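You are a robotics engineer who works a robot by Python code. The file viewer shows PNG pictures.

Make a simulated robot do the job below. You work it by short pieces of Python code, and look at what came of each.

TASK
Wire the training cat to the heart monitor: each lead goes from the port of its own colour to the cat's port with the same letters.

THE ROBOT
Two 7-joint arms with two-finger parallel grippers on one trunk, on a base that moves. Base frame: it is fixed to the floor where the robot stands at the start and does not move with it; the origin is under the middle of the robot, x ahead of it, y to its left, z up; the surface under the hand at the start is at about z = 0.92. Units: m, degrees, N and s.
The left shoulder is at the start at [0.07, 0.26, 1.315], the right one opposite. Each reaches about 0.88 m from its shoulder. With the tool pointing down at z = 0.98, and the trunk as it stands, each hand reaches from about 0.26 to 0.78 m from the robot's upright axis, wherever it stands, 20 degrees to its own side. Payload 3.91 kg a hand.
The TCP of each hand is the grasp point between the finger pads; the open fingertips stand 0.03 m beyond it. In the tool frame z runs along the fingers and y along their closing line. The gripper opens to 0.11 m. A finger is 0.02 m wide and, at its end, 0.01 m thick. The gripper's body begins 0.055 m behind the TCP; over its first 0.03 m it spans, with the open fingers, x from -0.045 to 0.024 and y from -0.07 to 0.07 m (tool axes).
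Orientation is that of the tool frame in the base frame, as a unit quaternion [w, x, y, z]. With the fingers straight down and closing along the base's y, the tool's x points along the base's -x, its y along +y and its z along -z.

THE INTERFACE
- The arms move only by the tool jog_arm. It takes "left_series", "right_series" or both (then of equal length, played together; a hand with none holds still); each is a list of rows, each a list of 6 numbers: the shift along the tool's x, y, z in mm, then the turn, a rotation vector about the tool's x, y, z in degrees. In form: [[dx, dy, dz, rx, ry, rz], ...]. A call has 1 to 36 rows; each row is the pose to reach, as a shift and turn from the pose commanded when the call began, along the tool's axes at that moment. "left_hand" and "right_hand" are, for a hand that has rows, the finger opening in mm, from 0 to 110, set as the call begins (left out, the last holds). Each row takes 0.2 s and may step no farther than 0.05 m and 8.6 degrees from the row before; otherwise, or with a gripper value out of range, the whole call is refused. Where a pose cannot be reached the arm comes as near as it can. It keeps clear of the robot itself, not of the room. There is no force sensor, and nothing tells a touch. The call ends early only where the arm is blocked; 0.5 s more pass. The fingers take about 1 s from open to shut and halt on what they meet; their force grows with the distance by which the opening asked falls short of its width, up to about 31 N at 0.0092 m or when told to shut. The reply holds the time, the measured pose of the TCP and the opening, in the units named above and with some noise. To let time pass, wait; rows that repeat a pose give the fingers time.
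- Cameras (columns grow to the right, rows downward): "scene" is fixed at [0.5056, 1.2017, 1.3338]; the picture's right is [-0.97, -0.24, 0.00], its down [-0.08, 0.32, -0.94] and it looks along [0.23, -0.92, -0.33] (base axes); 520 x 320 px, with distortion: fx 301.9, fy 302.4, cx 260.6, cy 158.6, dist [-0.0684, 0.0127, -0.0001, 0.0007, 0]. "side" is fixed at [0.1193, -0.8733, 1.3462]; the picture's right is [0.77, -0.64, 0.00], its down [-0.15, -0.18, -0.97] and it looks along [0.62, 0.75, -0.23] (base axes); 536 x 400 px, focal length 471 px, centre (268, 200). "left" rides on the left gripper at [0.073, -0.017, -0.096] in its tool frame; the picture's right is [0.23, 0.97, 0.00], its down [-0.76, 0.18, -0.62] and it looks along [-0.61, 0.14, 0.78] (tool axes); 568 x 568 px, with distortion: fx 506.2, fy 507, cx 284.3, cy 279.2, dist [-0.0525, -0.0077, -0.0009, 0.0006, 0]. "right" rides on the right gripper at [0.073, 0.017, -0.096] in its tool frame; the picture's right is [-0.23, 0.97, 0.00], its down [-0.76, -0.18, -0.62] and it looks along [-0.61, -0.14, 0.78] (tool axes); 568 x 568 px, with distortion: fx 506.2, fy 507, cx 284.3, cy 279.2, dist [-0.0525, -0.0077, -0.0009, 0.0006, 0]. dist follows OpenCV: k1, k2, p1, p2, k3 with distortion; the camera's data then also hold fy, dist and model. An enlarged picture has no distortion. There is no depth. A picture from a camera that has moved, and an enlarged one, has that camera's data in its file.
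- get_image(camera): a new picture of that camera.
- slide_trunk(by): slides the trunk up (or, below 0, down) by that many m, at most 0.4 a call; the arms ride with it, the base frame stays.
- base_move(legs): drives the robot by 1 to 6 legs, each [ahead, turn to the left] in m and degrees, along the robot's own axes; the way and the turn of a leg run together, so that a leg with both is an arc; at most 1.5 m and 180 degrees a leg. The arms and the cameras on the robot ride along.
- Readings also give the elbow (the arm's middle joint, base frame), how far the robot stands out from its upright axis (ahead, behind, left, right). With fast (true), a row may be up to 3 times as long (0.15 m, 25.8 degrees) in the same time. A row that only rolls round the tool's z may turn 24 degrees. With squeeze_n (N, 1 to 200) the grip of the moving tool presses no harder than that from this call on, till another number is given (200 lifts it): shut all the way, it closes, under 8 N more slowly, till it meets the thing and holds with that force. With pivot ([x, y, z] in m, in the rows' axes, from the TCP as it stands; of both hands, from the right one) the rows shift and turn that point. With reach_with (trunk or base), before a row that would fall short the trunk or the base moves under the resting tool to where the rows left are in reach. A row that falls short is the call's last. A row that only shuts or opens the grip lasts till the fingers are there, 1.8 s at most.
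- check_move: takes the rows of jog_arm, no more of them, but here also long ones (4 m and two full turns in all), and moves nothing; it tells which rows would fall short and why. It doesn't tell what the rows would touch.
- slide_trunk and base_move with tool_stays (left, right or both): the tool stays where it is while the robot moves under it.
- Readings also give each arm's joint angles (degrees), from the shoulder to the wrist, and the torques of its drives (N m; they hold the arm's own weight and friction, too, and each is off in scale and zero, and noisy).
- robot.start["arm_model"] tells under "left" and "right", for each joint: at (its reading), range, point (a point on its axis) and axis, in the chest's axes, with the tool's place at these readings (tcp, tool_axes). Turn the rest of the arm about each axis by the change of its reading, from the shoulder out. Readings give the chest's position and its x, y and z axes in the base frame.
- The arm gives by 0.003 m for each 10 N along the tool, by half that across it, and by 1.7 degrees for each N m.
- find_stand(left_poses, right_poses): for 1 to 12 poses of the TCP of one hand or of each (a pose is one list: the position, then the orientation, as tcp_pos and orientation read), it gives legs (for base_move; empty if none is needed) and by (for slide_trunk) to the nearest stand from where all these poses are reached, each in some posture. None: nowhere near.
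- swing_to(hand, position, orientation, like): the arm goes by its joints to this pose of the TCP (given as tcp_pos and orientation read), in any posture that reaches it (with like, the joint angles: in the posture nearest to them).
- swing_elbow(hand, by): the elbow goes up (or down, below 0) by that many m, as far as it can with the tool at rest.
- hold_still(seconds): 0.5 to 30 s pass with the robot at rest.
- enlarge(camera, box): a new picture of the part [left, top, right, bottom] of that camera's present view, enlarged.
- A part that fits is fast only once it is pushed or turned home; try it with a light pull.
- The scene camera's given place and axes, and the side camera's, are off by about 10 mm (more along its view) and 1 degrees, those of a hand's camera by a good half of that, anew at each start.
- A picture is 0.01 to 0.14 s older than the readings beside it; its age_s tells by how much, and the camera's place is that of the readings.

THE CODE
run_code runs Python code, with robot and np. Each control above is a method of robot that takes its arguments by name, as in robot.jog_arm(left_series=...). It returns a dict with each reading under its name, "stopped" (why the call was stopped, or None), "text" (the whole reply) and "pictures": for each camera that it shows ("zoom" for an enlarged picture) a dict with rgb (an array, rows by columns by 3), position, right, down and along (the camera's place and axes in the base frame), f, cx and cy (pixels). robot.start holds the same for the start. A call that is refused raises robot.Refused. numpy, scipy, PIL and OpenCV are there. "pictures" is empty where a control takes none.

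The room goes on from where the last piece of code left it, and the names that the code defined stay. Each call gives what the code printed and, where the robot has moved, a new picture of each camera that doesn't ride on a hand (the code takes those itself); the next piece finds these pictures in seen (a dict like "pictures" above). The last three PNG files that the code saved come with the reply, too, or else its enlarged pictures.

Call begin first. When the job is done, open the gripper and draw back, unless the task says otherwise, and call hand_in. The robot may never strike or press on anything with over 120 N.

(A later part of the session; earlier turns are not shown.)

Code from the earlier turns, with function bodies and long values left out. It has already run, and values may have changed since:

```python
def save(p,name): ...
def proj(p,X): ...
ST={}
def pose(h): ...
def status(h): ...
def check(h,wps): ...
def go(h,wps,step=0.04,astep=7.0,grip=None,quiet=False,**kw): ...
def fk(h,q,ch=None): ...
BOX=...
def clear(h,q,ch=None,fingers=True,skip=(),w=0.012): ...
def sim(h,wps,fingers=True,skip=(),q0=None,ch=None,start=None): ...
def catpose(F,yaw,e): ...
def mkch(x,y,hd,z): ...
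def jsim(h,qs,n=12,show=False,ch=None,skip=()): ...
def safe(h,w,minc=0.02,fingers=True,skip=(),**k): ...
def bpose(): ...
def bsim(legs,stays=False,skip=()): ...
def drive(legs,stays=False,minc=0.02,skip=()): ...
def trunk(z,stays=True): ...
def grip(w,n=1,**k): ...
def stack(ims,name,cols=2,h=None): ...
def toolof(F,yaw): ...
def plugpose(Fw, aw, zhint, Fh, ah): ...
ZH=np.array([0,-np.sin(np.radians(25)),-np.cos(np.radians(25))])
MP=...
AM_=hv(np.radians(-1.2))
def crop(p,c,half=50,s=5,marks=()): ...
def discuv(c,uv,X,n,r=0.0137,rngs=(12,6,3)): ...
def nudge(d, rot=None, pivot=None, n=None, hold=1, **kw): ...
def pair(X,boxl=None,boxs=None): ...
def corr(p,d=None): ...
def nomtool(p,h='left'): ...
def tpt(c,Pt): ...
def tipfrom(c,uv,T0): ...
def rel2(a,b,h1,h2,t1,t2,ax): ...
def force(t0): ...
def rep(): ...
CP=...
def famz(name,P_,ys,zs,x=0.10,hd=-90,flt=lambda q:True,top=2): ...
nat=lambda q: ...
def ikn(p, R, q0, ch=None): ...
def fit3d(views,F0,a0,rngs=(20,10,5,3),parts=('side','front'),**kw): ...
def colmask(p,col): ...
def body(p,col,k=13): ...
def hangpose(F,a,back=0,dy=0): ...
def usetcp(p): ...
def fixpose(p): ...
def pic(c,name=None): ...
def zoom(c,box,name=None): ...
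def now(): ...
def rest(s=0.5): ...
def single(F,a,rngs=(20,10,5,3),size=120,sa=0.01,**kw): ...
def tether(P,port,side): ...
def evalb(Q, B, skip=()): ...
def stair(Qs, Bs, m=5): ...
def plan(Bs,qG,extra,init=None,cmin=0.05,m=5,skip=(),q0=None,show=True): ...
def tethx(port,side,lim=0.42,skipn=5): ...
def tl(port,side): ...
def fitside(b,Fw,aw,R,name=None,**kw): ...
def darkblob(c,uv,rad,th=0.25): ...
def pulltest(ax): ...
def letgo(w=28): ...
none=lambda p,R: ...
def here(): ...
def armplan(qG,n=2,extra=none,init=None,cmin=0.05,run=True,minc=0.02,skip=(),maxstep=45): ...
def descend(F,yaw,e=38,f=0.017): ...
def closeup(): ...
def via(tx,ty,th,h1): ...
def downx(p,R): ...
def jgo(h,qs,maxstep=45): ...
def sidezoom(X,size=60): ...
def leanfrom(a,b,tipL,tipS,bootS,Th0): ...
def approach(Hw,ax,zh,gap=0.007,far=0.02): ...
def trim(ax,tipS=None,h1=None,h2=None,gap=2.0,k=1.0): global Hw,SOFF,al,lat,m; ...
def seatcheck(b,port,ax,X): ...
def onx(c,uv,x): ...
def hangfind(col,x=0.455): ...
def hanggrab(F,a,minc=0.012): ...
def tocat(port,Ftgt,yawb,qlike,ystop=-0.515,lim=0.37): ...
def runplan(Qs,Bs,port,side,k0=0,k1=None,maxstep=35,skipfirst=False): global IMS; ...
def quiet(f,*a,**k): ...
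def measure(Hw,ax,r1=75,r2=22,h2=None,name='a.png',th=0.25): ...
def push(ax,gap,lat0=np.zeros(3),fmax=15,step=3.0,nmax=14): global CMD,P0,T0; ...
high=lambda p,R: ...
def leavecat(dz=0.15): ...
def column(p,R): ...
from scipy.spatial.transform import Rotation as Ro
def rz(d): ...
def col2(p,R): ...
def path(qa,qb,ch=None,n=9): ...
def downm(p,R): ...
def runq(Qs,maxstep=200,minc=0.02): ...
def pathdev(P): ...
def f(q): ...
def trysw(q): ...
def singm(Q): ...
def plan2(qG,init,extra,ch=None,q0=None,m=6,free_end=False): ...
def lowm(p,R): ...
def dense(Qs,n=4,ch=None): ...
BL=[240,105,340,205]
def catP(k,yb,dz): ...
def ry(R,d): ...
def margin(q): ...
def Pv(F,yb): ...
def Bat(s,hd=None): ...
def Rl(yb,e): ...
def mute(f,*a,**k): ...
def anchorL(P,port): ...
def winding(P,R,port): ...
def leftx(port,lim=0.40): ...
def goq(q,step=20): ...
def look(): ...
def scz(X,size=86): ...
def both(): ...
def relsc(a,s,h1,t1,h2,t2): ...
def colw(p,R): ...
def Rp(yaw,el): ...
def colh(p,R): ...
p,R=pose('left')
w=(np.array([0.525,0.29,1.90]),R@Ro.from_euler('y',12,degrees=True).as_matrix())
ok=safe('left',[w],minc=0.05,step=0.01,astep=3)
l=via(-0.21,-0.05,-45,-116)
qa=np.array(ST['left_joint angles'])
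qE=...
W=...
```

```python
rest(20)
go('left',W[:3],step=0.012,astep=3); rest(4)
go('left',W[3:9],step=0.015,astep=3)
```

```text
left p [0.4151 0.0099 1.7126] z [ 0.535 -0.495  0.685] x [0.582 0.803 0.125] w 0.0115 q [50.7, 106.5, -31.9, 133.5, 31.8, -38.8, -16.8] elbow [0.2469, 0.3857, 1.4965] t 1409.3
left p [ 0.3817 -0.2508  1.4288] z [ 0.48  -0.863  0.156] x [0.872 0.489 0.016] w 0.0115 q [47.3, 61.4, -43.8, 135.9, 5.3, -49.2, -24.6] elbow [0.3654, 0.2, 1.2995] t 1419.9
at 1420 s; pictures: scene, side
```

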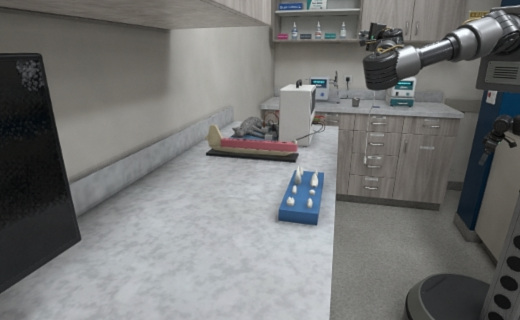

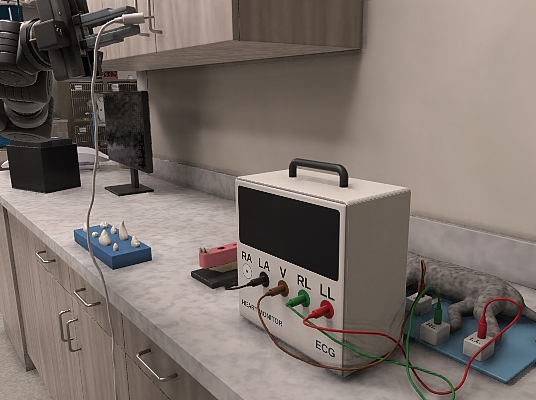

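```python
go('left',W[9:],step=0.02,astep=4)
print(mute(drive,[[0.115,0]])); print(here())
Fh=np.array([0.005,0,0.040]); ah=np.array([np.sin(np.radians(39)),0,np.cos(np.radians(39))])
BOX['plugs']=([0.515,-0.47,0.92],[0.6,-0.27,1.04])
PG=plugpose(np.array([0.49,-0.225,1.07]),AM_,ZH,Fh,ah)
qG=ikn(*PG,[60,55,-98,128,-10,-88,-30]); print(qG,clear('left',qG))
qa=np.array(ST['left_joint angles'])
W=dense([qa,qG],7); sim('left',W); check('left',W)
if safe('left',W,minc=0.03,step=0.02,astep=4):
    rest(1); pic('left','l.png'); zoom('side',[195,235,335,340],'b.png'); zoom('scene',[285,105,355,150],'z.png')
```

```text
left p [ 0.2991 -0.3229  1.2224] z [ 0.365 -0.877 -0.314] x [0.924 0.298 0.24 ] w 0.0114 q [44.5, 47.3, -60.1, 130.0, -8.0, -58.1, -34.7] elbow [0.3483, 0.1273, 1.2368] t 1426.0
True
[np.float64(-0.1313), np.float64(-0.1246), np.float64(-45.8), 1.4189]
[ 56.3918  59.8697 -96.2988 130.7909  -4.2676 -91.7257 -35.9745] (0.06, 'plugs', 'grip')
sim: clear (0.06, 'plugs', 'grip') err 0.0 margin 13 q [ 48.  60. -84. 131. -11. -92. -35.]
every row is in reach
sim: clear (0.06, 'plugs', 'grip') err 0.0 margin 13 q [ 48.  60. -84. 131. -11. -92. -35.]
left p [ 0.4556 -0.2144  1.087 ] z [ 0.769 -0.284 -0.572] x [0.639 0.313 0.703] w 0.0114 q [69.5, 57.6, -116.0, 130.4, 5.0, -91.6, -34.1] elbow [0.4652, 0.0737, 1.3305] t 1432.5
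at 1435 s; pictures: scene, side, l.png, b.png, z.png
```

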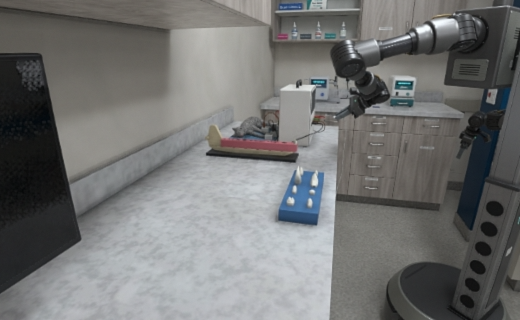

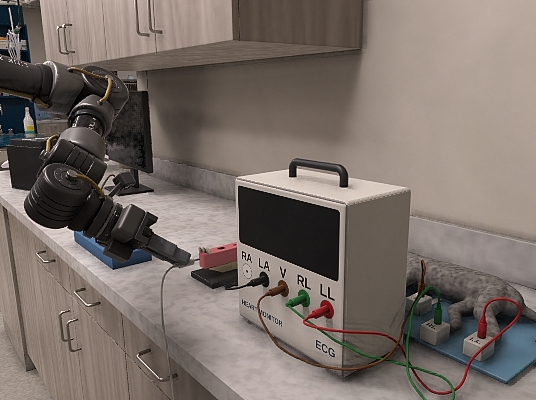

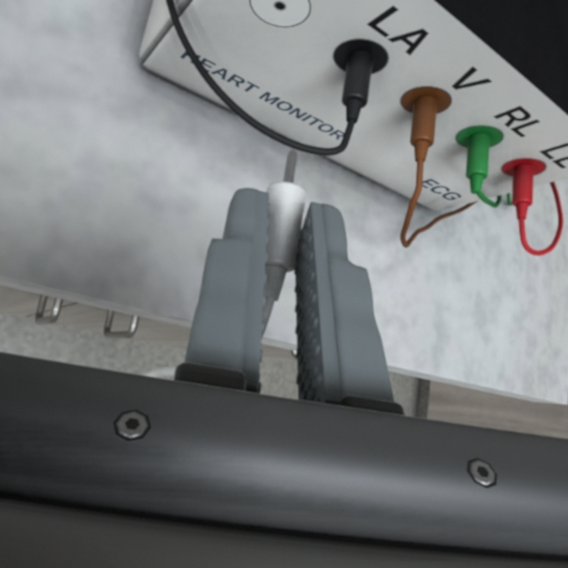

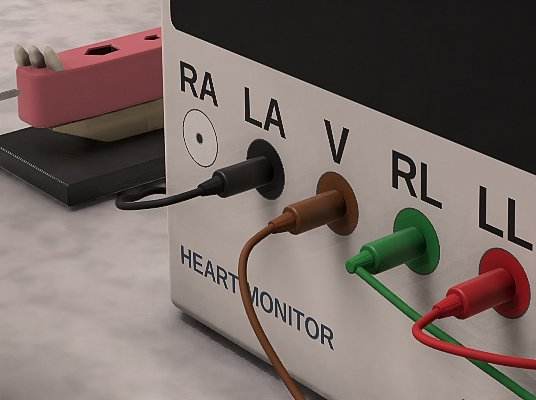

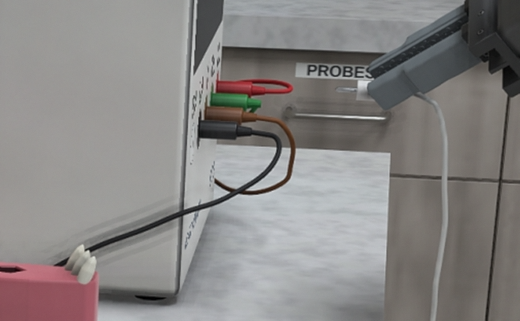

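```python
PG=plugpose(np.array([0.53,-0.235,1.045]),AM_,ZH,Fh,ah)
print(safe('left',[PG],minc=0.005,step=0.012)); rest(1)
a=zoom('left',BL); b=zoom('side',sidezoom(tpt(a,Fh),72)); save(a,'a.png'); save(b,'b.png')
```

```text
sim: clear (0.019, 'plugs', 'grip') err 0.0 margin 23 q [  64.   59. -109.  121.    6.  -83.  -39.]
left p [ 0.4974 -0.2262  1.0623] z [ 0.769 -0.284 -0.572] x [0.639 0.313 0.703] w 0.0114 q [64.0, 58.3, -109.7, 121.1, 9.1, -82.7, -41.2] elbow [0.4561, 0.0803, 1.3129] t 1438.5
True
at 1440 s; pictures: scene, side, a.png, b.png
```

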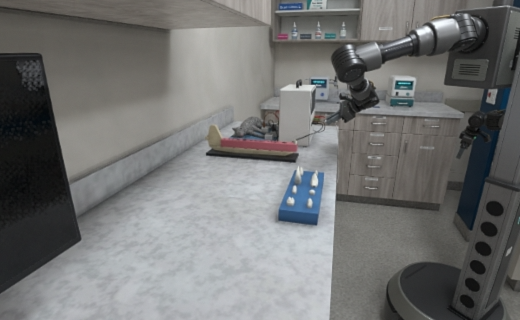

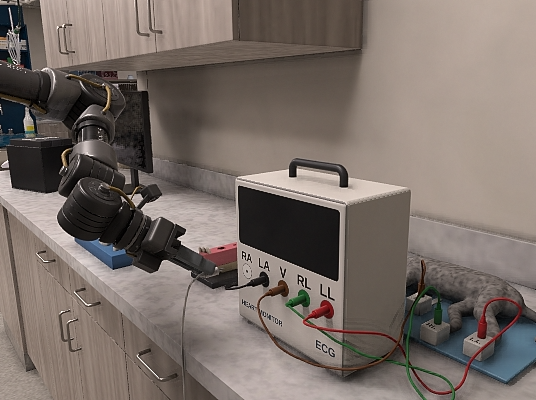

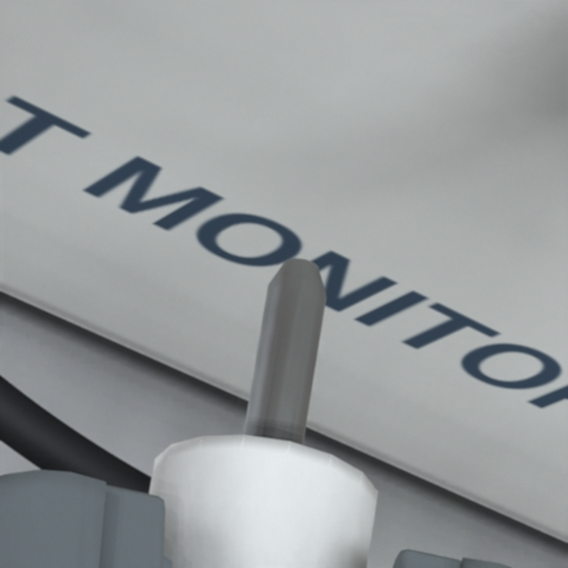

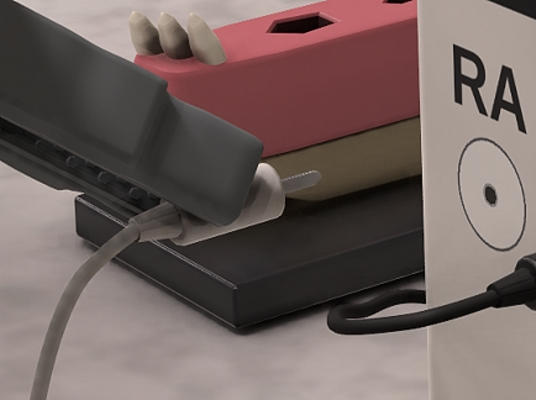

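```python
Th,ah,SOFF=leanfrom(a,b,(300,267),(319,176.5),(136,231),Fh+ah*0.014)
Fh=Th-ah*0.014; SOFF=SOFF*72/60; print(Th,ah,SOFF)
Hw=MP['RA']; BS=sidezoom(Hw)
print(approach(Hw,AM_,ZH)); status('left')
m,(al,lat)=measure(Hw,AM_)
zoom('scene',[285,105,355,150],'z.png')
```

```text
Th [14.7 -0.1 51.3] triangulated [15.5  0.  50.6] skew 0.53
length 49.1 angle 38.6
[ 0.0147 -0.0001  0.0513] [0.6245 0.     0.7811] [ 0.8849 -7.1058]
sim: clear (0.039, 'plugs', 'grip') err 0.0 margin 28 q [  62.   60. -103.  110.   -3.  -71.  -35.]
fine err mm [-2.2 -0.6  0.6] deg [ 0.24 -0.5   0.55] w 0.0114
True
left p [ 0.538  -0.2254  1.0461] z [ 0.783 -0.27  -0.56 ] x [0.622 0.32  0.715] w 0.0114 q [60.8, 59.5, -104.4, 113.9, 6.4, -75.8, -41.7] elbow [0.4554, 0.09, 1.3053] t 1445.8
own tip [300. 267.] hole [322.2 144. ] | side tip [230.8 202.3] hole [267.6 207.1]
hole-tip: along 8.87 lateral [-0.03 -1.26 -2.51] skew 0.24 0.55
at 1446 s; pictures: scene, side, a.png, z.png
```

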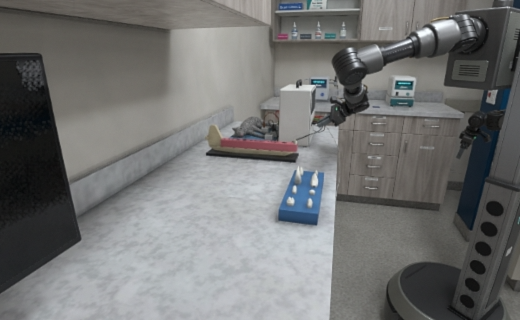

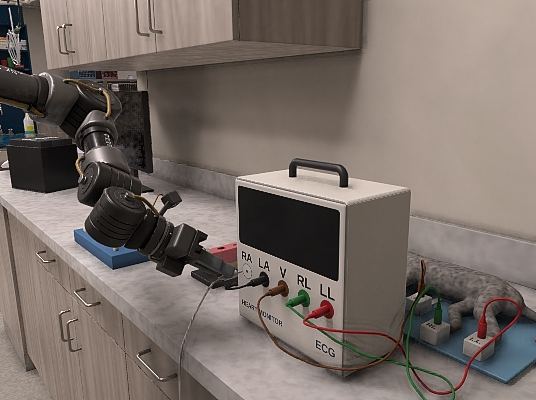

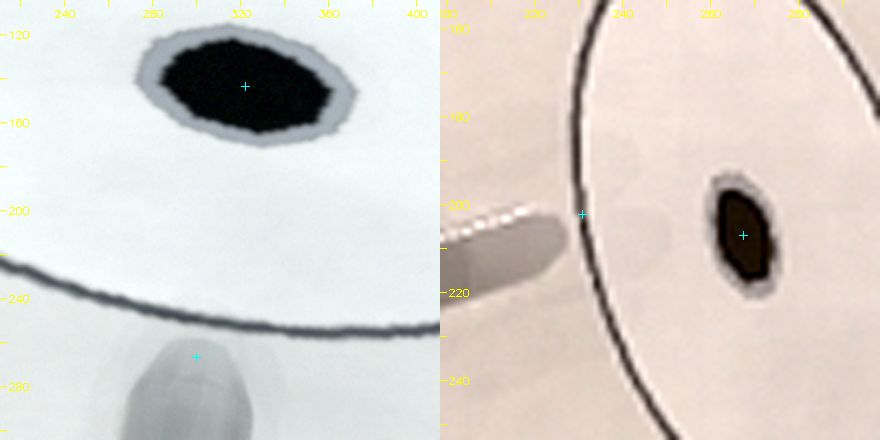

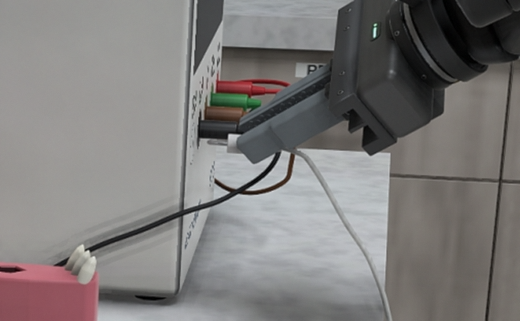

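```python
trim(AM_,tipS=(226,206.5),gap=2.3)
```

```text
hole-tip: along 9.39 lateral [-0.03 -1.43 -2.18] skew 0.24 0.08
nudge [ 7.1 -1.6 -2.2] read [ 6.8 -0.5 -2.4] dtorque [ 0.1  0.5  0.2 -0.2  0.   0.   0. ] w 0.0114
own tip [300. 267.] hole [322.5 234.1] | side tip [254.7 208.8] hole [267.6 207.1]
hole-tip: along 2.51 lateral [-0.02 -1.08  0.06] skew 0.15 0.08
at 1448 s; pictures: scene, side, a.png
```

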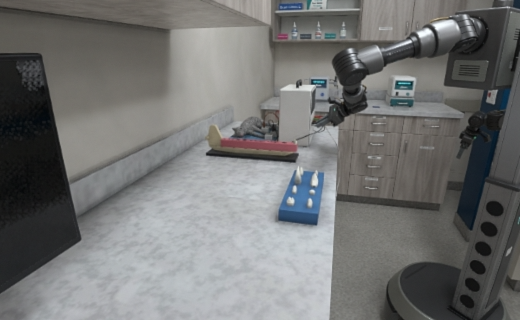

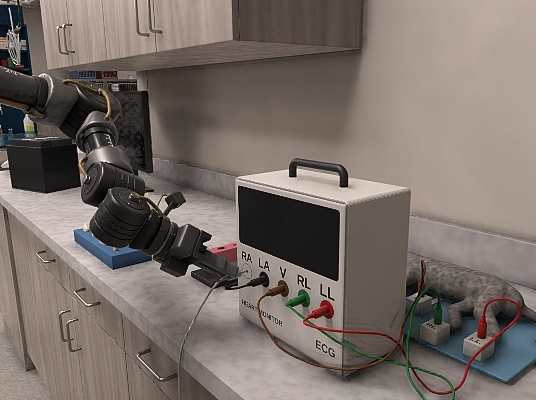

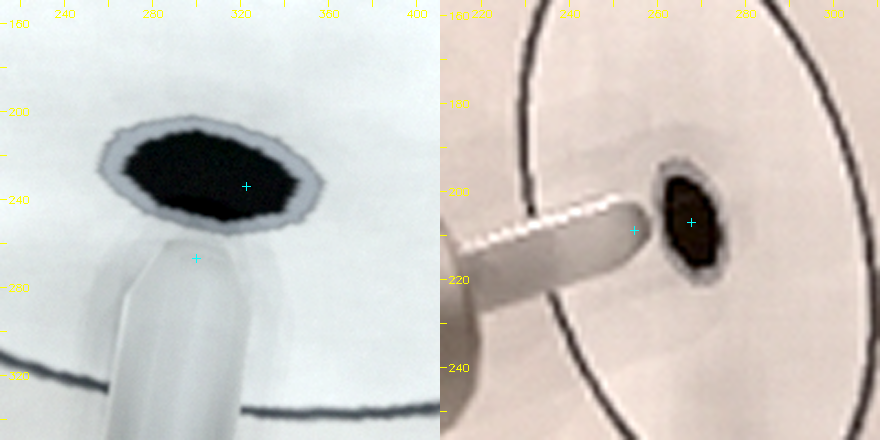

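```python
al,lat=rel2(m[0],m[1],np.array([306.5,229]),np.array([267.6,207]),np.array([299,267.]),np.array([257,207]),AM_)
ok=push(AM_,al,lat); print(ok)
if ok: print(pulltest(AM_))
a,b=pair(Hw,[200,100,400,300],sidezoom(Hw,90))
stack([a['rgb'],b['rgb']],'a.png'); status('left')
```

```text
hole-tip: along 2.60 lateral [-0.01 -0.29 -0.49] skew 0.05 0.24
0.8mm/0N 1.1mm/1N 4.3mm/3N 6.4mm/2N 8.1mm/5N 8.4mm/8N 13.2mm/6N 13.4mm/7N 13.5mm/12N lat [-0.  -0.1  0.1] w 0.0114 elbow [0.4514, 0.0996, 1.2987] True
True
back 6.6 moved -0.1 F 4.0
back 9.8 moved -0.0 F 0.1
back 11.3 moved -0.1 F -1.4
back 12.5 moved -0.1 F -2.7
True
left p [ 0.5609 -0.2265  1.0434] z [ 0.779 -0.275 -0.564] x [0.627 0.321 0.71 ] w 0.0114 q [57.9, 60.0, -97.2, 110.1, -0.7, -71.6, -39.3] elbow [0.452, 0.0925, 1.3041] t 1461.5
at 1462 s; pictures: scene, side, a.png
```

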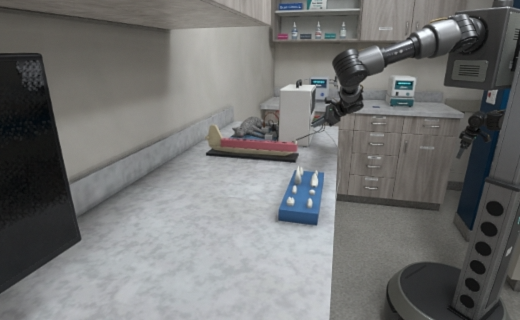

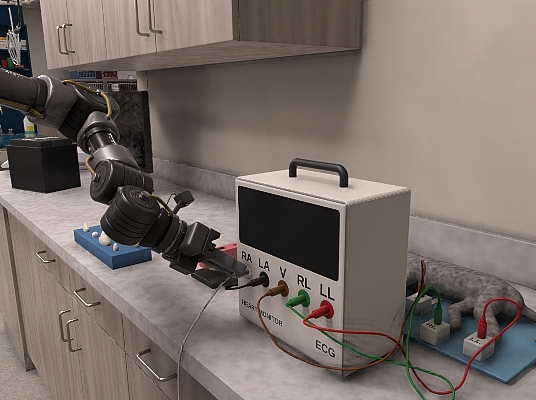

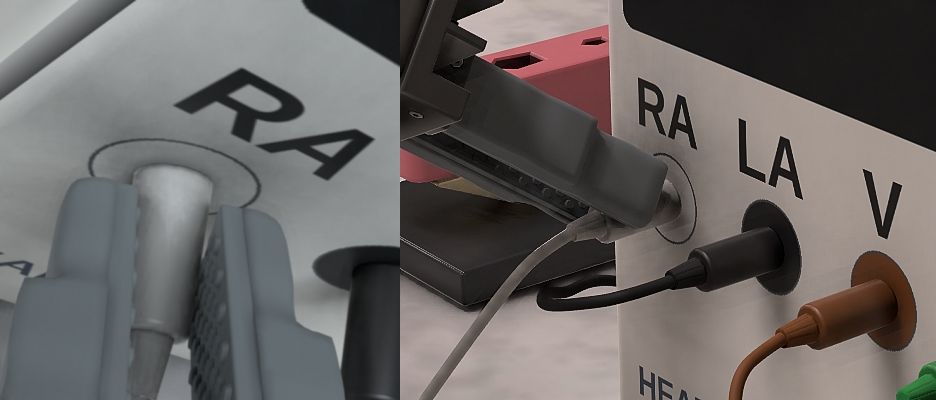

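```python
letgo(); status('left')
s=corr(pic('side'))
BOX['plugs']=([0.515,-0.47,0.92],[0.6,-0.22,1.04])
for uv in ((180,360),(180,398)): print(onx(s,uv,0.45))
BOX['hang']=([0.425,-0.29,0.40],[0.47,-0.17,0.95]); BOX['hang2']=([0.45,-0.27,0.92],[0.6,-0.21,1.04])
qH=ikn(*catpose(np.array([0.385,-0.235,0.56]),180,30),[7,22,-52,91,55,-77,45],mkch(*bpose(),1.18)); print(qH)
qa=np.array(ST['left_joint angles']); q1=np.array([56,38,-76,132,-6,-69,-5.])
print([clear('left',qa+(q1-qa)*t) for t in (0,0.1,0.2,0.4,0.7)])
try:
    out=armplan(qH,3,init=[q1,[41,30,-73,119,13,-72,16],[20,22,-65,106,33,-76,30]],cmin=0.04,run=True,minc=0.011)
except robot.Refused as ex: print(ex)
BOX.pop('hang');BOX.pop('hang2')
qa=np.array(ST['left_joint angles'])
if np.abs(qa-qH).max()<15:
    print(clear('left',qa,mkch(*bpose(),1.18)))
    trunk(1.18,stays=False); grip(60); rest(2)
    a=pic('left','l.png')
```

```text
left p [ 0.5519 -0.2016  1.0969] z [ 0.779 -0.275 -0.564] x [0.627 0.321 0.71 ] w 0.0285 q [49.9, 65.3, -74.6, 119.8, -31.3, -74.5, -23.5] elbow [0.4423, 0.1324, 1.3053] t 1465.7
[ 0.45   -0.2356  0.9097]
[ 0.45   -0.225   0.8311]
[  8.2297  21.8619 -55.2765  90.8623  57.0996 -77.7219  44.7949]
[(0.012, 'mon', 'grip'), (0.029, 'plugs', 'grip'), (0.036, 'hang2', 'grip'), (0.069, 'plugs', 'grip'), (0.14, 'hang2', 'grip')]
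cost 1.12 clear 0.014 mon self 0.087
    [ 50.  65. -75. 120. -31. -74. -24.] [ 0.55 -0.2   1.1 ]
    [ 50.  32. -64. 132.  -6. -69.  -7.] [ 0.28 -0.47  1.27]
    [ 34.  26. -62. 119.  15. -73.  11.] [ 0.32 -0.46  1.12]
    [ 18.  20. -61. 106.  35. -76.  28.] [ 0.3  -0.39  0.95]
    [  8.  22. -55.  91.  57. -78.  45.] [ 0.37 -0.23  0.84]
left p [ 0.3655 -0.2349  0.8376] z [ 0.504 -0.004 -0.864] x [-0.864  0.001 -0.504] w 0.0285 q [8.3, 21.9, -55.7, 90.8, 57.5, -77.6, 44.8] elbow [0.2342, 0.0384, 1.0643] t 1471.7
(0.066, 'handles', 'grip')
chest [-0.1327, -0.1248, 1.1823]
left p [ 0.3657 -0.2355  0.5975] z [ 0.504 -0.003 -0.864] x [-0.864  0.003 -0.504] w 0.0285 q [7.9, 21.1, -54.6, 90.2, 58.3, -76.9, 43.0] elbow [0.2297, 0.0372, 0.8239] t 1475.2
at 1478 s; pictures: scene, side, l.png
```

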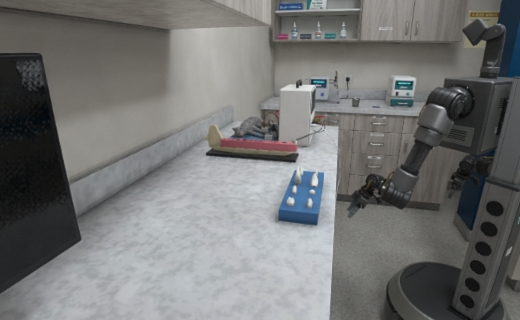

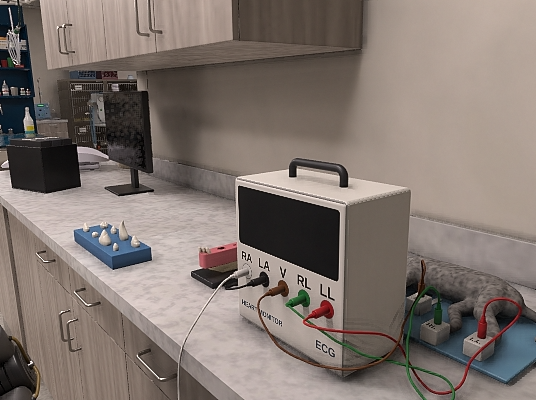

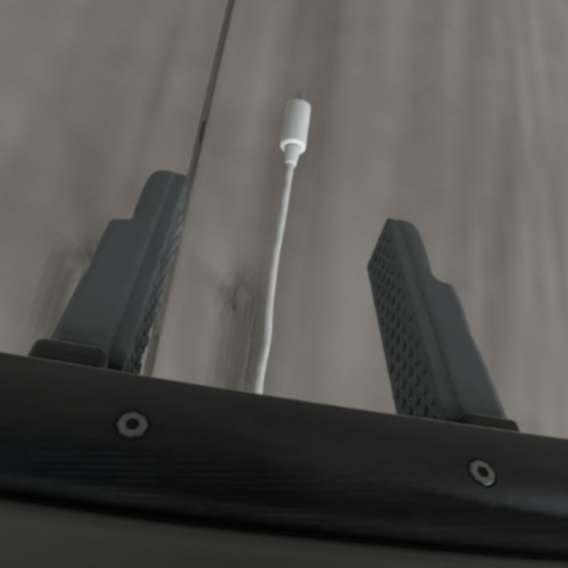

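```python
F=onx(corr(a),(295.5,124),0.45)+np.array([0,0,-0.0135]); print(F)
F,a_,im=single(F,np.array([0.03,0,-1.]),rngs=(20,12,6,3),size=110)
stack([im],'b.png',cols=1)
if abs(F[0]-0.45)<0.012:
    out=hanggrab(F,a_); print(out)
```

```text
[ 0.45   -0.2268  0.4633]
plug F [ 0.4474 -0.227   0.4682] a [ 0.029  0.004 -1.   ] res 0.13
  in tool [ -5.5   8.9 152.7] angle 28.5 want [ 4.9  0.  39.7]
sim: clear (0.042, 'handles', 'grip') err 0.0 margin 36 q [  6.  13. -38.  66.  33. -54.  55.]
plug F [ 0.4485 -0.2265  0.4674] a [ 0.027  0.003 -1.   ] res 0.09
  in tool [-17.8  -0.1  54.1] angle 30.6 want [ 4.9  0.  39.7]
fine err mm [-0.9  1.5  1. ] deg [-0.07 -0.24  0.14] w 0.0341
plug F [ 0.4491 -0.2259  0.4673] a [ 0.026  0.006 -1.   ] res 0.29
  in tool [ 4.2 -0.5 41.5] angle 31.3 want [ 4.9  0.  39.7]
nudge [ 1.6 -0.5 -1.1] read [ 2.3 -0.7 -2.2] dtorque [-0.5 -0.1  0.1  0.2  0.  -0.1 -0. ] w 0.0341
plug F [ 0.4519 -0.2251  0.4651] a [ 0.023  0.018 -1.   ] res 0.5
  in tool [ 3.6  0.6 41.8] angle 31.5 want [ 4.9  0.  39.7]
nudge [ 2.2  0.6 -1.1] read [ 1.2 -0.6 -0.5] dtorque [-0.1  0.5  0.4 -0.  -0.1  0.1  0.1] w 0.0341
plug F [ 0.4485 -0.2267  0.4663] a [ 0.022  0.01  -1.   ] res 0.4
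  in tool [ 6.5 -0.4 37.9] angle 31.5 want [ 4.9  0.  39.7]
(array([ 0.0065, -0.0005,  0.0379]), array([0.5229, 0.0086, 0.8524]))
at 1490 s; pictures: scene, side, b.png, a.png
```

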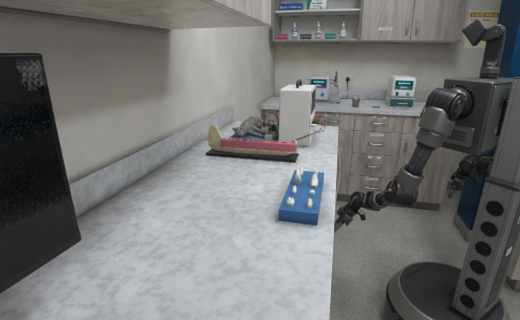

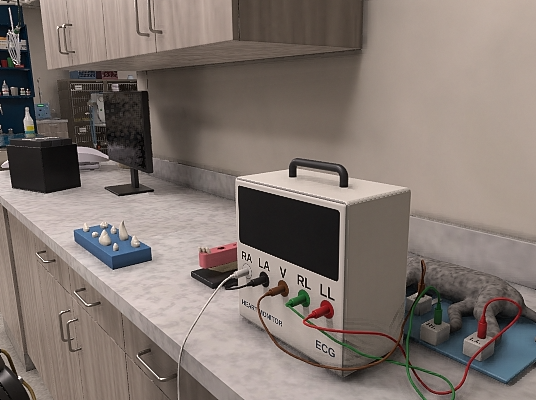

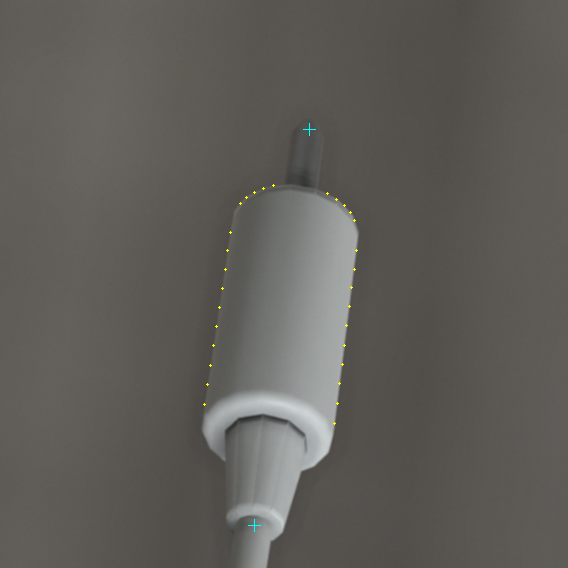

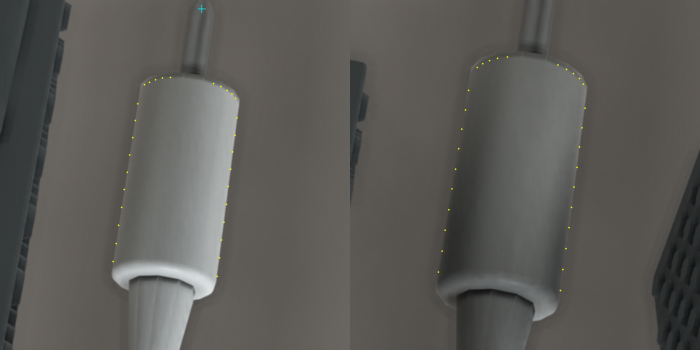

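```python
p,R=pose('left')
nudge(R@np.array([1.4,-0.4,-1.6])); rest(0.5)
Fh=np.array([0.005,0,0.0397]); ah=np.array([np.sin(np.radians(33)),0,np.cos(np.radians(33))])
closeup()
p,R=pose('left')
print(safe('left',[(p+np.array([-0.03,0,0.015]),R),(np.array([0.36,-0.24,0.60]),R)],minc=0.01,step=0.02))
pic('left','l.png')
trunk(1.42,stays=False)
pic('left','l2.png'); zoom('scene',[300,90,420,200],'z.png')
```

```text
nudge [-2.  -0.4  0.6] read [-1.5  0.6  0.3] dtorque [-0.1 -0.5 -0.2 -0.1  0.1 -0.  -0.1] w 0.0341
0.0122
0.0117
sim: clear (0.045, 'handles', 'grip') err 0.0 margin 14 q [ 11.  21. -62.  89.  70. -77.  38.]
left p [ 0.3601 -0.2412  0.6016] z [ 0.541  0.005 -0.841] x [-0.841  0.004 -0.541] w 0.0117 q [11.2, 20.2, -62.0, 88.5, 70.8, -77.5, 36.8] elbow [0.2365, 0.0194, 0.8244] t 1497.1
True
chest [-0.1328, -0.1242, 1.4191]
left p [ 0.3603 -0.2428  0.8403] z [ 0.541  0.005 -0.841] x [-0.841  0.004 -0.541] w 0.0117 q [10.9, 20.1, -61.4, 88.3, 69.6, -77.0, 37.5] elbow [0.2344, 0.0215, 1.0644] t 1501.1
at 1501 s; pictures: scene, side, l.png, l2.png, z.png
```

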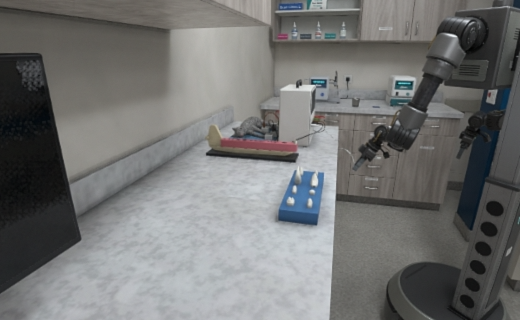

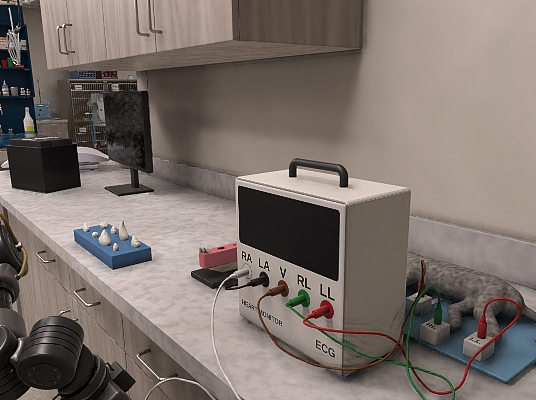

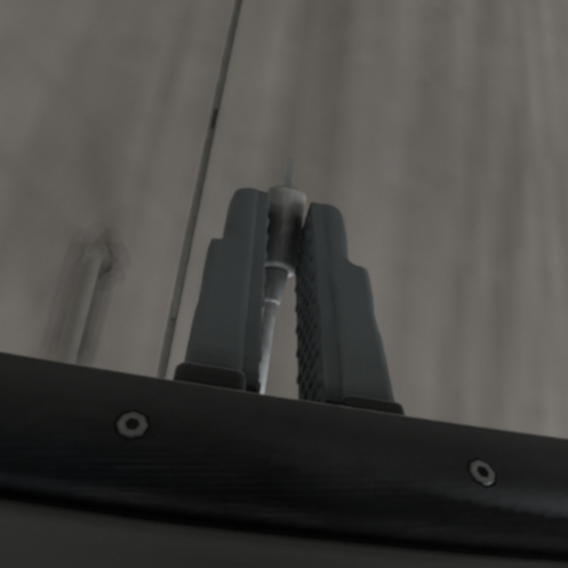

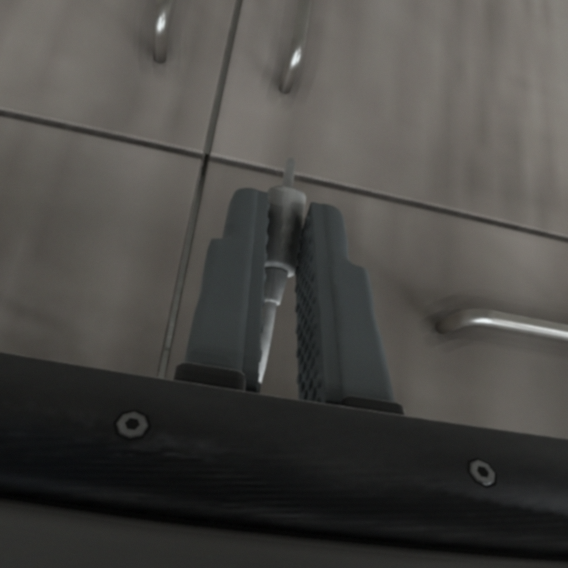

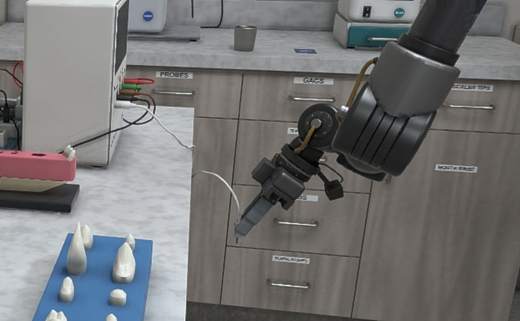

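```python
qs=[np.array([8,50,-66,125,55,-74,30.]),np.array([12,68,-60,131,44,-72,25.])]
print([fk('left',q)[0].round(2) for q in qs]); c=jsim('left',qs)
ims=[]
if c>0.025:
    for q in qs:
        if not goq(q): break
        rest(1); ims+=look()
    stack(ims,'s.png',cols=2)
    a=zoom('left',BL); b=zoom('side',sidezoom(tpt(a,Fh),72)); save(a,'a.png'); save(b,'b.png')
```

```text
[array([ 0.39, -0.17,  0.97]), array([ 0.49, -0.13,  1.08])]
jsim (0.034, 'counter', 'grip') self 0.067 lo [ 0.06 -0.3   0.81] hi [0.53 0.28 1.46]
left p [ 0.3879 -0.1732  0.9665] z [ 0.558 -0.298 -0.774] x [-0.622  0.468 -0.628] w 0.0118 q [6.6, 48.9, -64.2, 124.6, 55.9, -73.3, 27.7] elbow [0.3254, 0.1624, 1.1535] t 1503.6
left p [ 0.4899 -0.1343  1.079 ] z [ 0.729 -0.304 -0.613] x [-0.301  0.662 -0.686] w 0.0118 q [12.0, 67.8, -60.1, 131.1, 45.1, -72.1, 23.9] elbow [0.3801, 0.2057, 1.2586] t 1506.0
at 1507 s; pictures: scene, side, s.png, a.png, b.png
```

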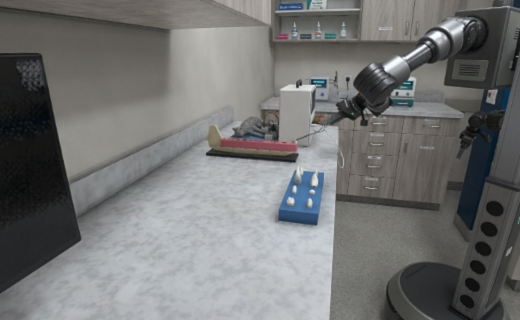

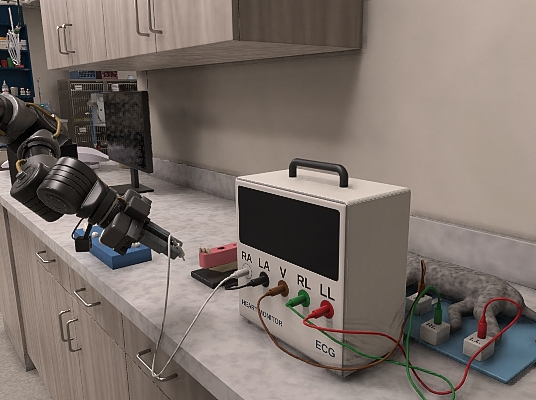

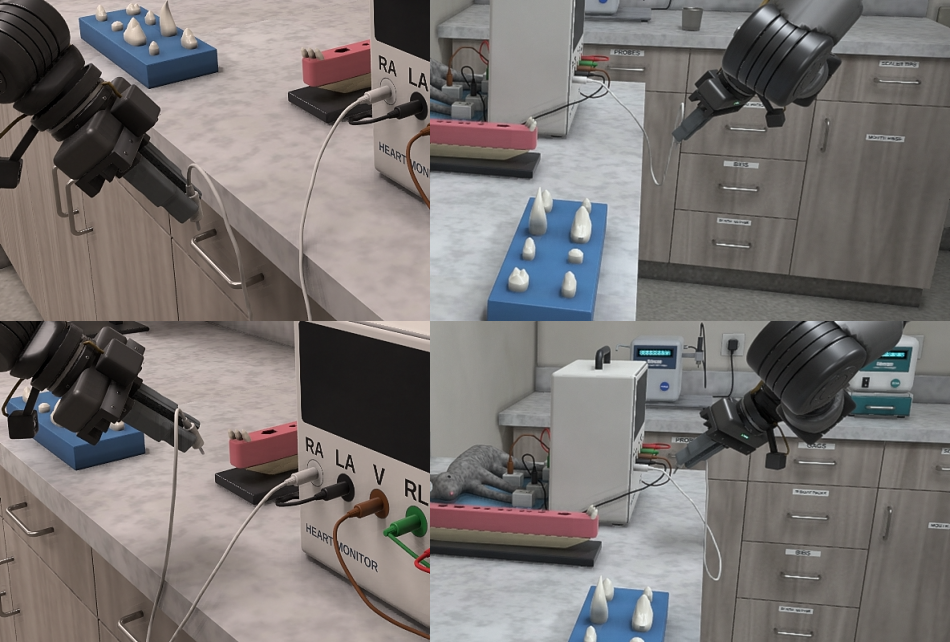

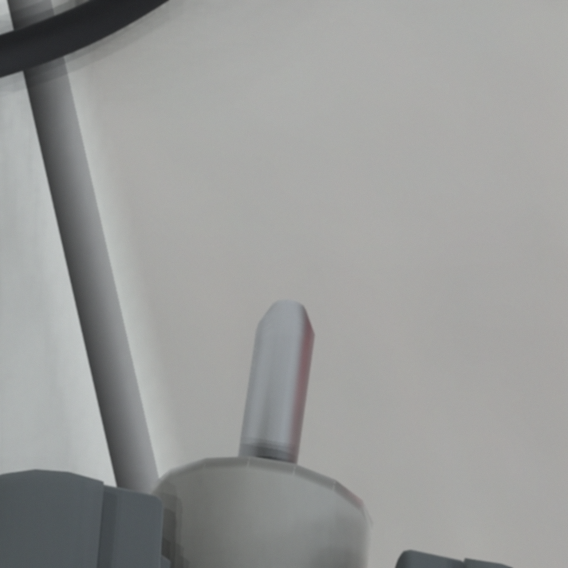

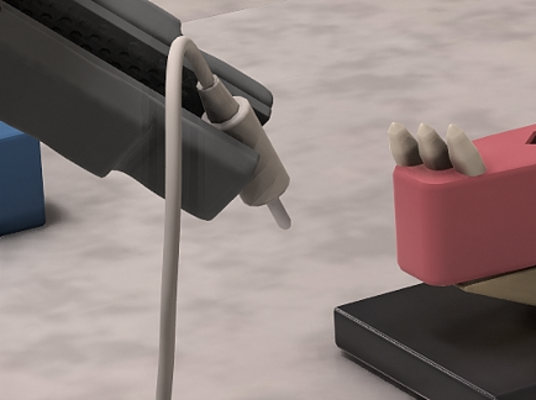

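```python
Th,ah,SOFF=leanfrom(a,b,(288,308),(285,226),(207,85),Fh+ah*0.014)
Fh=Th-ah*0.014; print(Th,ah)
qm=np.array([9,90,-54,128,10,-52,64.]); print(fk('left',qm)[0]); c=jsim('left',[qm])
W=[(np.array([0.55,-0.02,1.14]),Rl(125,35)),(np.array([0.53,0.05,1.155]),Rl(100,18)),(np.array([0.515,0.085,1.155]),Rl(80,10))]
if c>0.035 and goq(qm):
    for i in range(1,4): sim('left',W[:i])
    ims=look()
    if safe('left',W,minc=0.04,step=0.015,astep=4):
        rest(1); ims+=look()
    stack(ims,'s.png',cols=2)
```

```text
Th [12.1 -0.2 51.2] triangulated [12.1  0.4 49.4] skew 1.09
length 48.9 angle 33.6
[ 0.0121 -0.0002  0.0512] [0.5535 0.     0.8329]
[ 0.5396 -0.0703  1.1078]
jsim (0.063, 'plugs', 'grip') self 0.224 lo [ 0.09 -0.17  1.04] hi [0.57 0.33 1.49]
left p [ 0.5381 -0.0698  1.1069] z [ 0.707 -0.368 -0.604] x [-0.223  0.695 -0.684] w 0.0118 q [15.0, 89.9, -60.4, 128.2, 11.1, -52.4, 63.3] elbow [0.3904, 0.2535, 1.3986] t 1510.2
sim: clear (0.118, 'jaw', 'grip') err 0.0 margin 17 q [ 18. 105. -51. 118. -19.  -7.  97.]
sim: clear (0.118, 'jaw', 'grip') err 0.0 margin 17 q [  9. 112. -43. 112. -34.  15.  74.]
sim: clear (0.118, 'jaw', 'grip') err 0.0 margin 17 q [  1. 116. -40. 111. -38.  18.  54.]
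sim: clear (0.118, 'jaw', 'grip') err 0.0 margin 17 q [  1. 116. -40. 111. -38.  18.  54.]
left p [0.5169 0.086  1.1561] z [-0.029 -0.17  -0.985] x [ 0.171  0.97  -0.173] w 0.0118 q [-2.2, 118.9, -40.6, 111.2, -32.7, 19.4, 55.1] elbow [0.3687, 0.2212, 1.5808] t 1514.8
at 1516 s; pictures: scene, side, s.png
```

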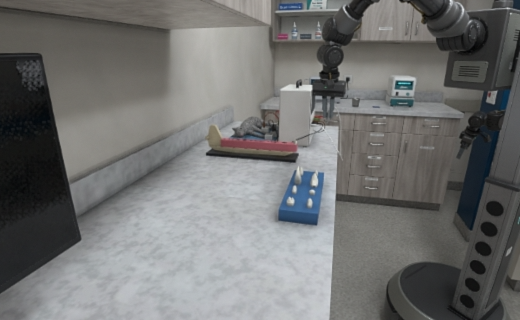

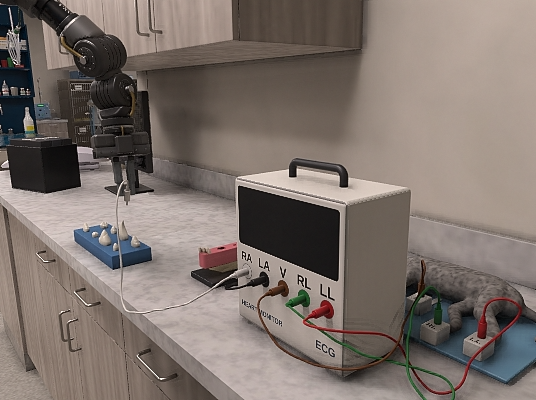

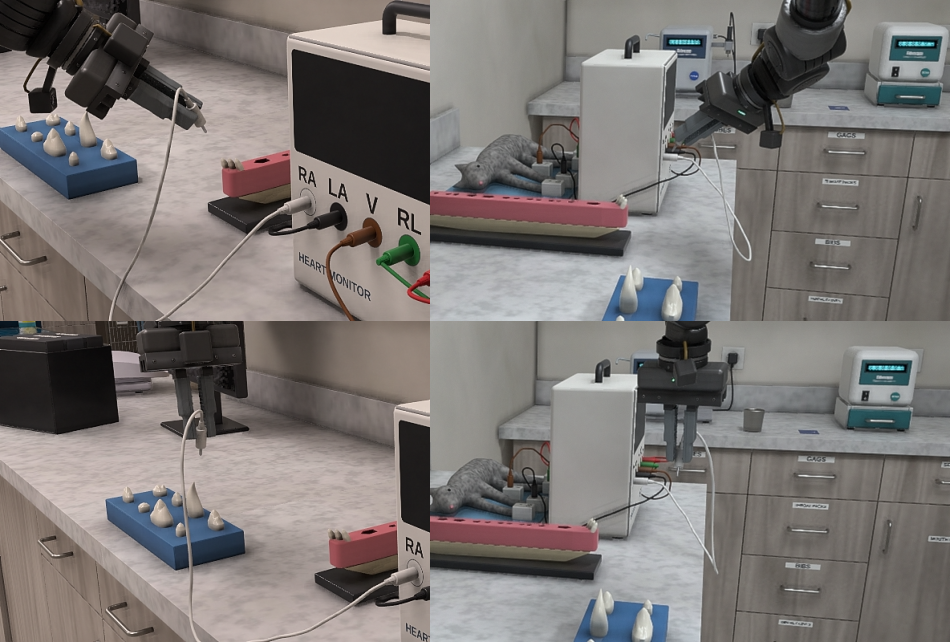

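```python
ims=[]
for leg in (0.17,0.12):
    if not drive([[leg,0]],minc=0.026): break
    rest(1); ims+=look()[1:]+[pic('left')['rgb']]
if ims: stack(ims,'s.png',cols=2)
```

```text
legs [[0.17, 0.0]]
bsim (0.054, 'cab', 'fore', 'L', -46) end [ -0.013  -0.247 -45.8  ] err 0 q [ -2. 119. -41. 111. -33.  19.  55.]
base [ -0.0142  -0.2463 -46.1   ] [-0.0143, -0.2468, 1.4154]
left p [ 0.6364 -0.0386  1.1574] z [-0.028 -0.174 -0.984] x [ 0.174  0.969 -0.177] w 0.0118 q [-2.2, 118.9, -40.6, 111.1, -32.7, 19.4, 55.2] elbow [0.4885, 0.1004, 1.579] t 1518.1
legs [[0.12, 0.0]]
bsim (0.026, 'cab', 'fore', 'L', -46) end [  0.069  -0.333 -46.1  ] err 0 q [ -2. 119. -41. 111. -33.  19.  55.]
base [  0.0721  -0.3349 -45.8   ] [0.0694, -0.3336, 1.4168]
left p [ 0.7198 -0.1251  1.1557] z [-0.029 -0.173 -0.985] x [ 0.173  0.969 -0.175] w 0.0118 q [-2.2, 118.9, -40.6, 111.1, -32.7, 19.4, 55.2] elbow [0.5688, 0.0131, 1.5793] t 1521.0
at 1522 s; pictures: scene, side, s.png
```

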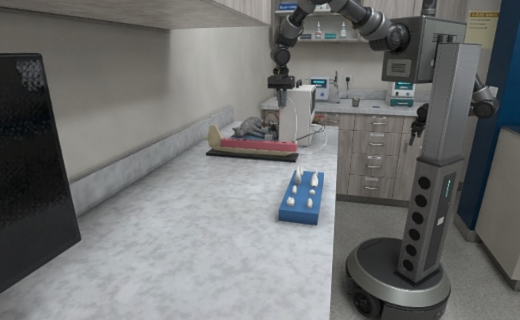

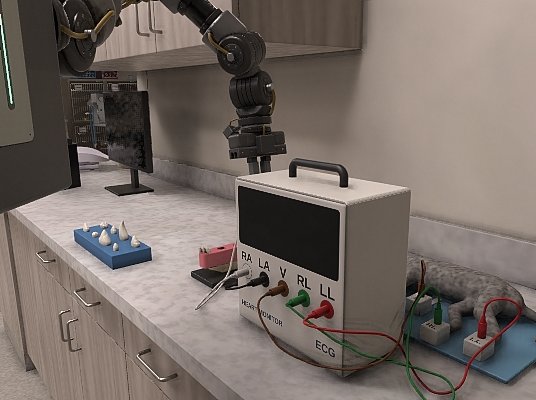

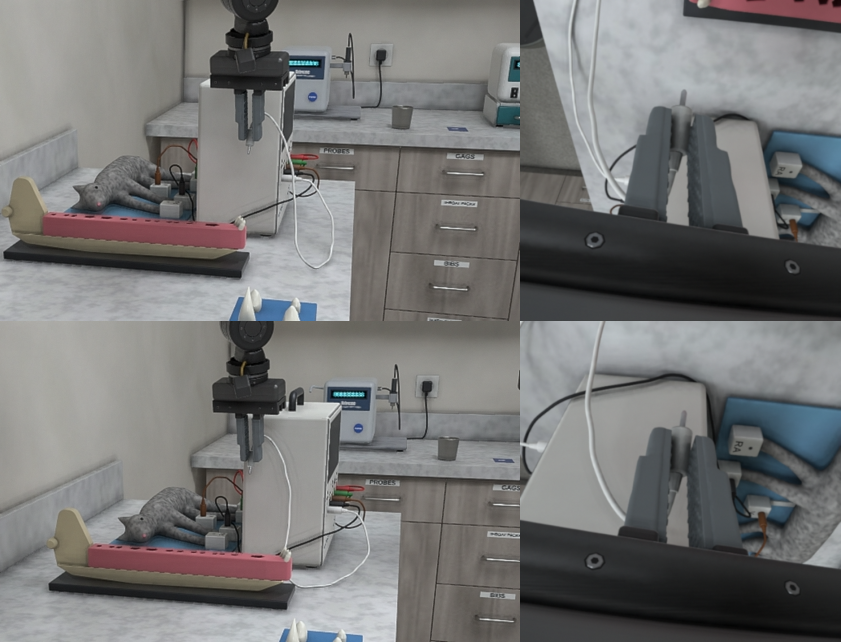

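```python
for legs in ([[0,-8]],[[0.06,0]],[[0,-8]],[[0,-7]]):
    c=bsim(legs,stays=True)
    if c<0.024: print('low'); break
    if not mute(drive,legs,stays=True,minc=0.024): print('no'); break
    status('left'); print(np.round(here(),3),clear('left',np.array(ST['left_joint angles'])))
p,R=pose('left')
W=[(np.array([0.78,-0.125,1.14]),Rl(60,10)),(np.array([0.83,-0.17,1.11]),Rl(42,18)),catP('RA',35,0.09),catP('RA',35,0.045)]
for i in range(1,5): sim('left',W[:i])
```

```text
bsim (0.025, 'cab', 'fore', 'L', -46) end [  0.072  -0.335 -53.8  ] err 0.0 q [  9. 124. -65. 113. -22.  21.  53.]
left p [ 0.7219 -0.1263  1.155 ] z [-0.031 -0.171 -0.985] x [ 0.173  0.97  -0.174] w 0.0118 q [11.0, 123.5, -65.5, 112.6, -23.8, 20.3, 53.1] elbow [0.5762, -0.0228, 1.5999] t 1524.1
[  0.072  -0.338 -53.9     1.416] (0.033, 'cab', 'fore')
bsim (0.033, 'cab', 'fore', 'L', -54) end [  0.108  -0.387 -53.9  ] err 0.0 q [ 16. 127. -79. 115. -18.  20.  47.]
left p [ 0.7218 -0.1266  1.1551] z [-0.031 -0.168 -0.985] x [ 0.175  0.97  -0.171] w 0.0118 q [16.2, 127.3, -78.8, 115.6, -18.2, 19.9, 47.3] elbow [0.5847, -0.056, 1.6123] t 1526.1
[  0.107  -0.381 -53.9     1.416] (0.039, 'cab', 'fore')
bsim (0.038, 'cab', 'fore', 'L', -54) end [  0.107  -0.381 -61.9  ] err 0.0 q [ 24. 131. -97. 114. -12.  22.  44.]
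left p [ 0.7209 -0.1256  1.1555] z [-0.03  -0.173 -0.985] x [ 0.174  0.969 -0.175] w 0.0118 q [24.0, 131.4, -98.1, 113.8, -11.2, 22.2, 43.5] elbow [0.5929, -0.091, 1.6204] t 1528.2
[  0.107  -0.383 -62.2     1.416] (0.042, 'mon', 'grip')
bsim (0.041, 'mon', 'grip', 'L', -69) end [  0.107  -0.383 -69.2  ] err 0.0 q [  31.  135. -114.  111.   -7.   25.   40.]
left p [ 0.7214 -0.1258  1.1555] z [-0.03  -0.178 -0.984] x [ 0.174  0.968 -0.181] w 0.0118 q [30.8, 134.9, -113.2, 110.7, -7.0, 25.2, 40.4] elbow [0.5925, -0.1206, 1.6198] t 1530.2
[  0.104  -0.381 -68.9     1.416] (0.042, 'mon', 'grip')
sim: clear (0.038, 'mon', 'grip') err 0.0 margin 17 q [  25.  126. -109.   97.   -6.   34.   26.]
sim: clear (0.038, 'mon', 'grip') err 0.0 margin 17 q [  19.  114. -101.   82.   -5.   49.   14.]
sim: clear (0.038, 'mon', 'grip') err 0.0 margin 17 q [ 10. 105. -84.  74. -11.  63.  12.]
sim: clear (0.029, 'blackc', 'grip') err 0.0 margin 17 q [ 11.  99. -86.  69.  -9.  62.  12.]
at 1530 s; pictures: scene, side
```

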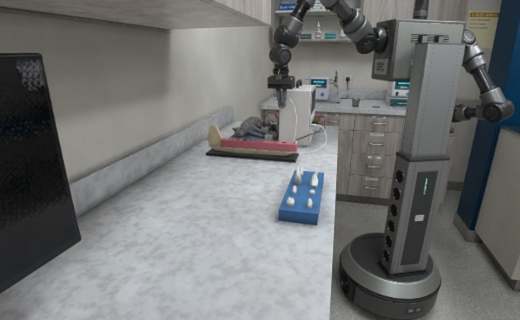

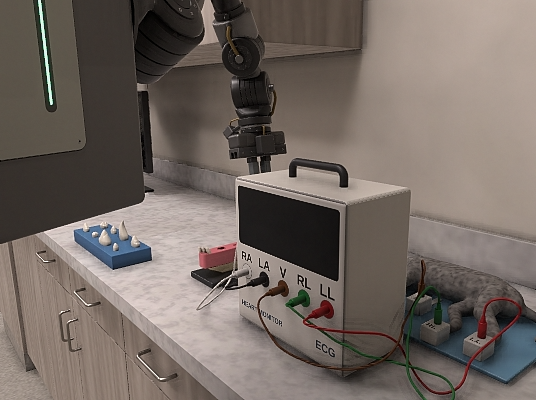

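```python
ok=safe('left',W[:3],minc=0.03,step=0.012,astep=3)
if ok:
    trunk(1.35,stays=True)
    ok=safe('left',W[3:],minc=0.015,step=0.01,astep=3); rest(1)
Hw=CP['RA']
a=corr(pic('left','l.png')); print(proj(a,CP['RA']))
z=zoom('left',BL,'a.png'); s=scz(Hw); save(s,'z.png')
sim('left',[catP('RA',35,0.0),catP('RA',35,-0.008)],skip=('legs',))
```

```text
sim: clear (0.038, 'mon', 'grip') err 0.0 margin 17 q [ 10. 105. -84.  74. -11.  63.  12.]
left p [ 0.8279 -0.2626  1.0805] z [-0.451 -0.315 -0.835] x [ 0.684  0.479 -0.55 ] w 0.0116 q [10.3, 104.7, -83.3, 74.1, -12.4, 62.5, 11.0] elbow [0.7197, -0.212, 1.4809] t 1536.1
chest [0.106, -0.3829, 1.3522]
left p [ 0.8279 -0.2628  1.0805] z [-0.457 -0.314 -0.832] x [ 0.682  0.477 -0.555] w 0.0116 q [9.3, 112.5, -80.7, 78.6, -14.4, 66.3, 11.3] elbow [0.7034, -0.2109, 1.4708] t 1537.8
sim: clear (0.029, 'blackc', 'grip') err 0.0 margin 40 q [ 10. 107. -83.  76. -13.  64.  11.]
left p [ 0.8251 -0.2629  1.0369] z [-0.45  -0.313 -0.837] x [ 0.685  0.48  -0.548] w 0.0116 q [10.7, 107.5, -83.0, 76.4, -13.2, 62.9, 10.9] elbow [0.7169, -0.2102, 1.434] t 1539.5
[[303.6496  81.4644]]
sim: clear (0.028, 'cat', 'grip') err 0.0 margin 46 q [ 11. 100. -86.  70. -11.  62.  11.]
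at 1540 s; pictures: scene, side, l.png, a.png, z.png
```

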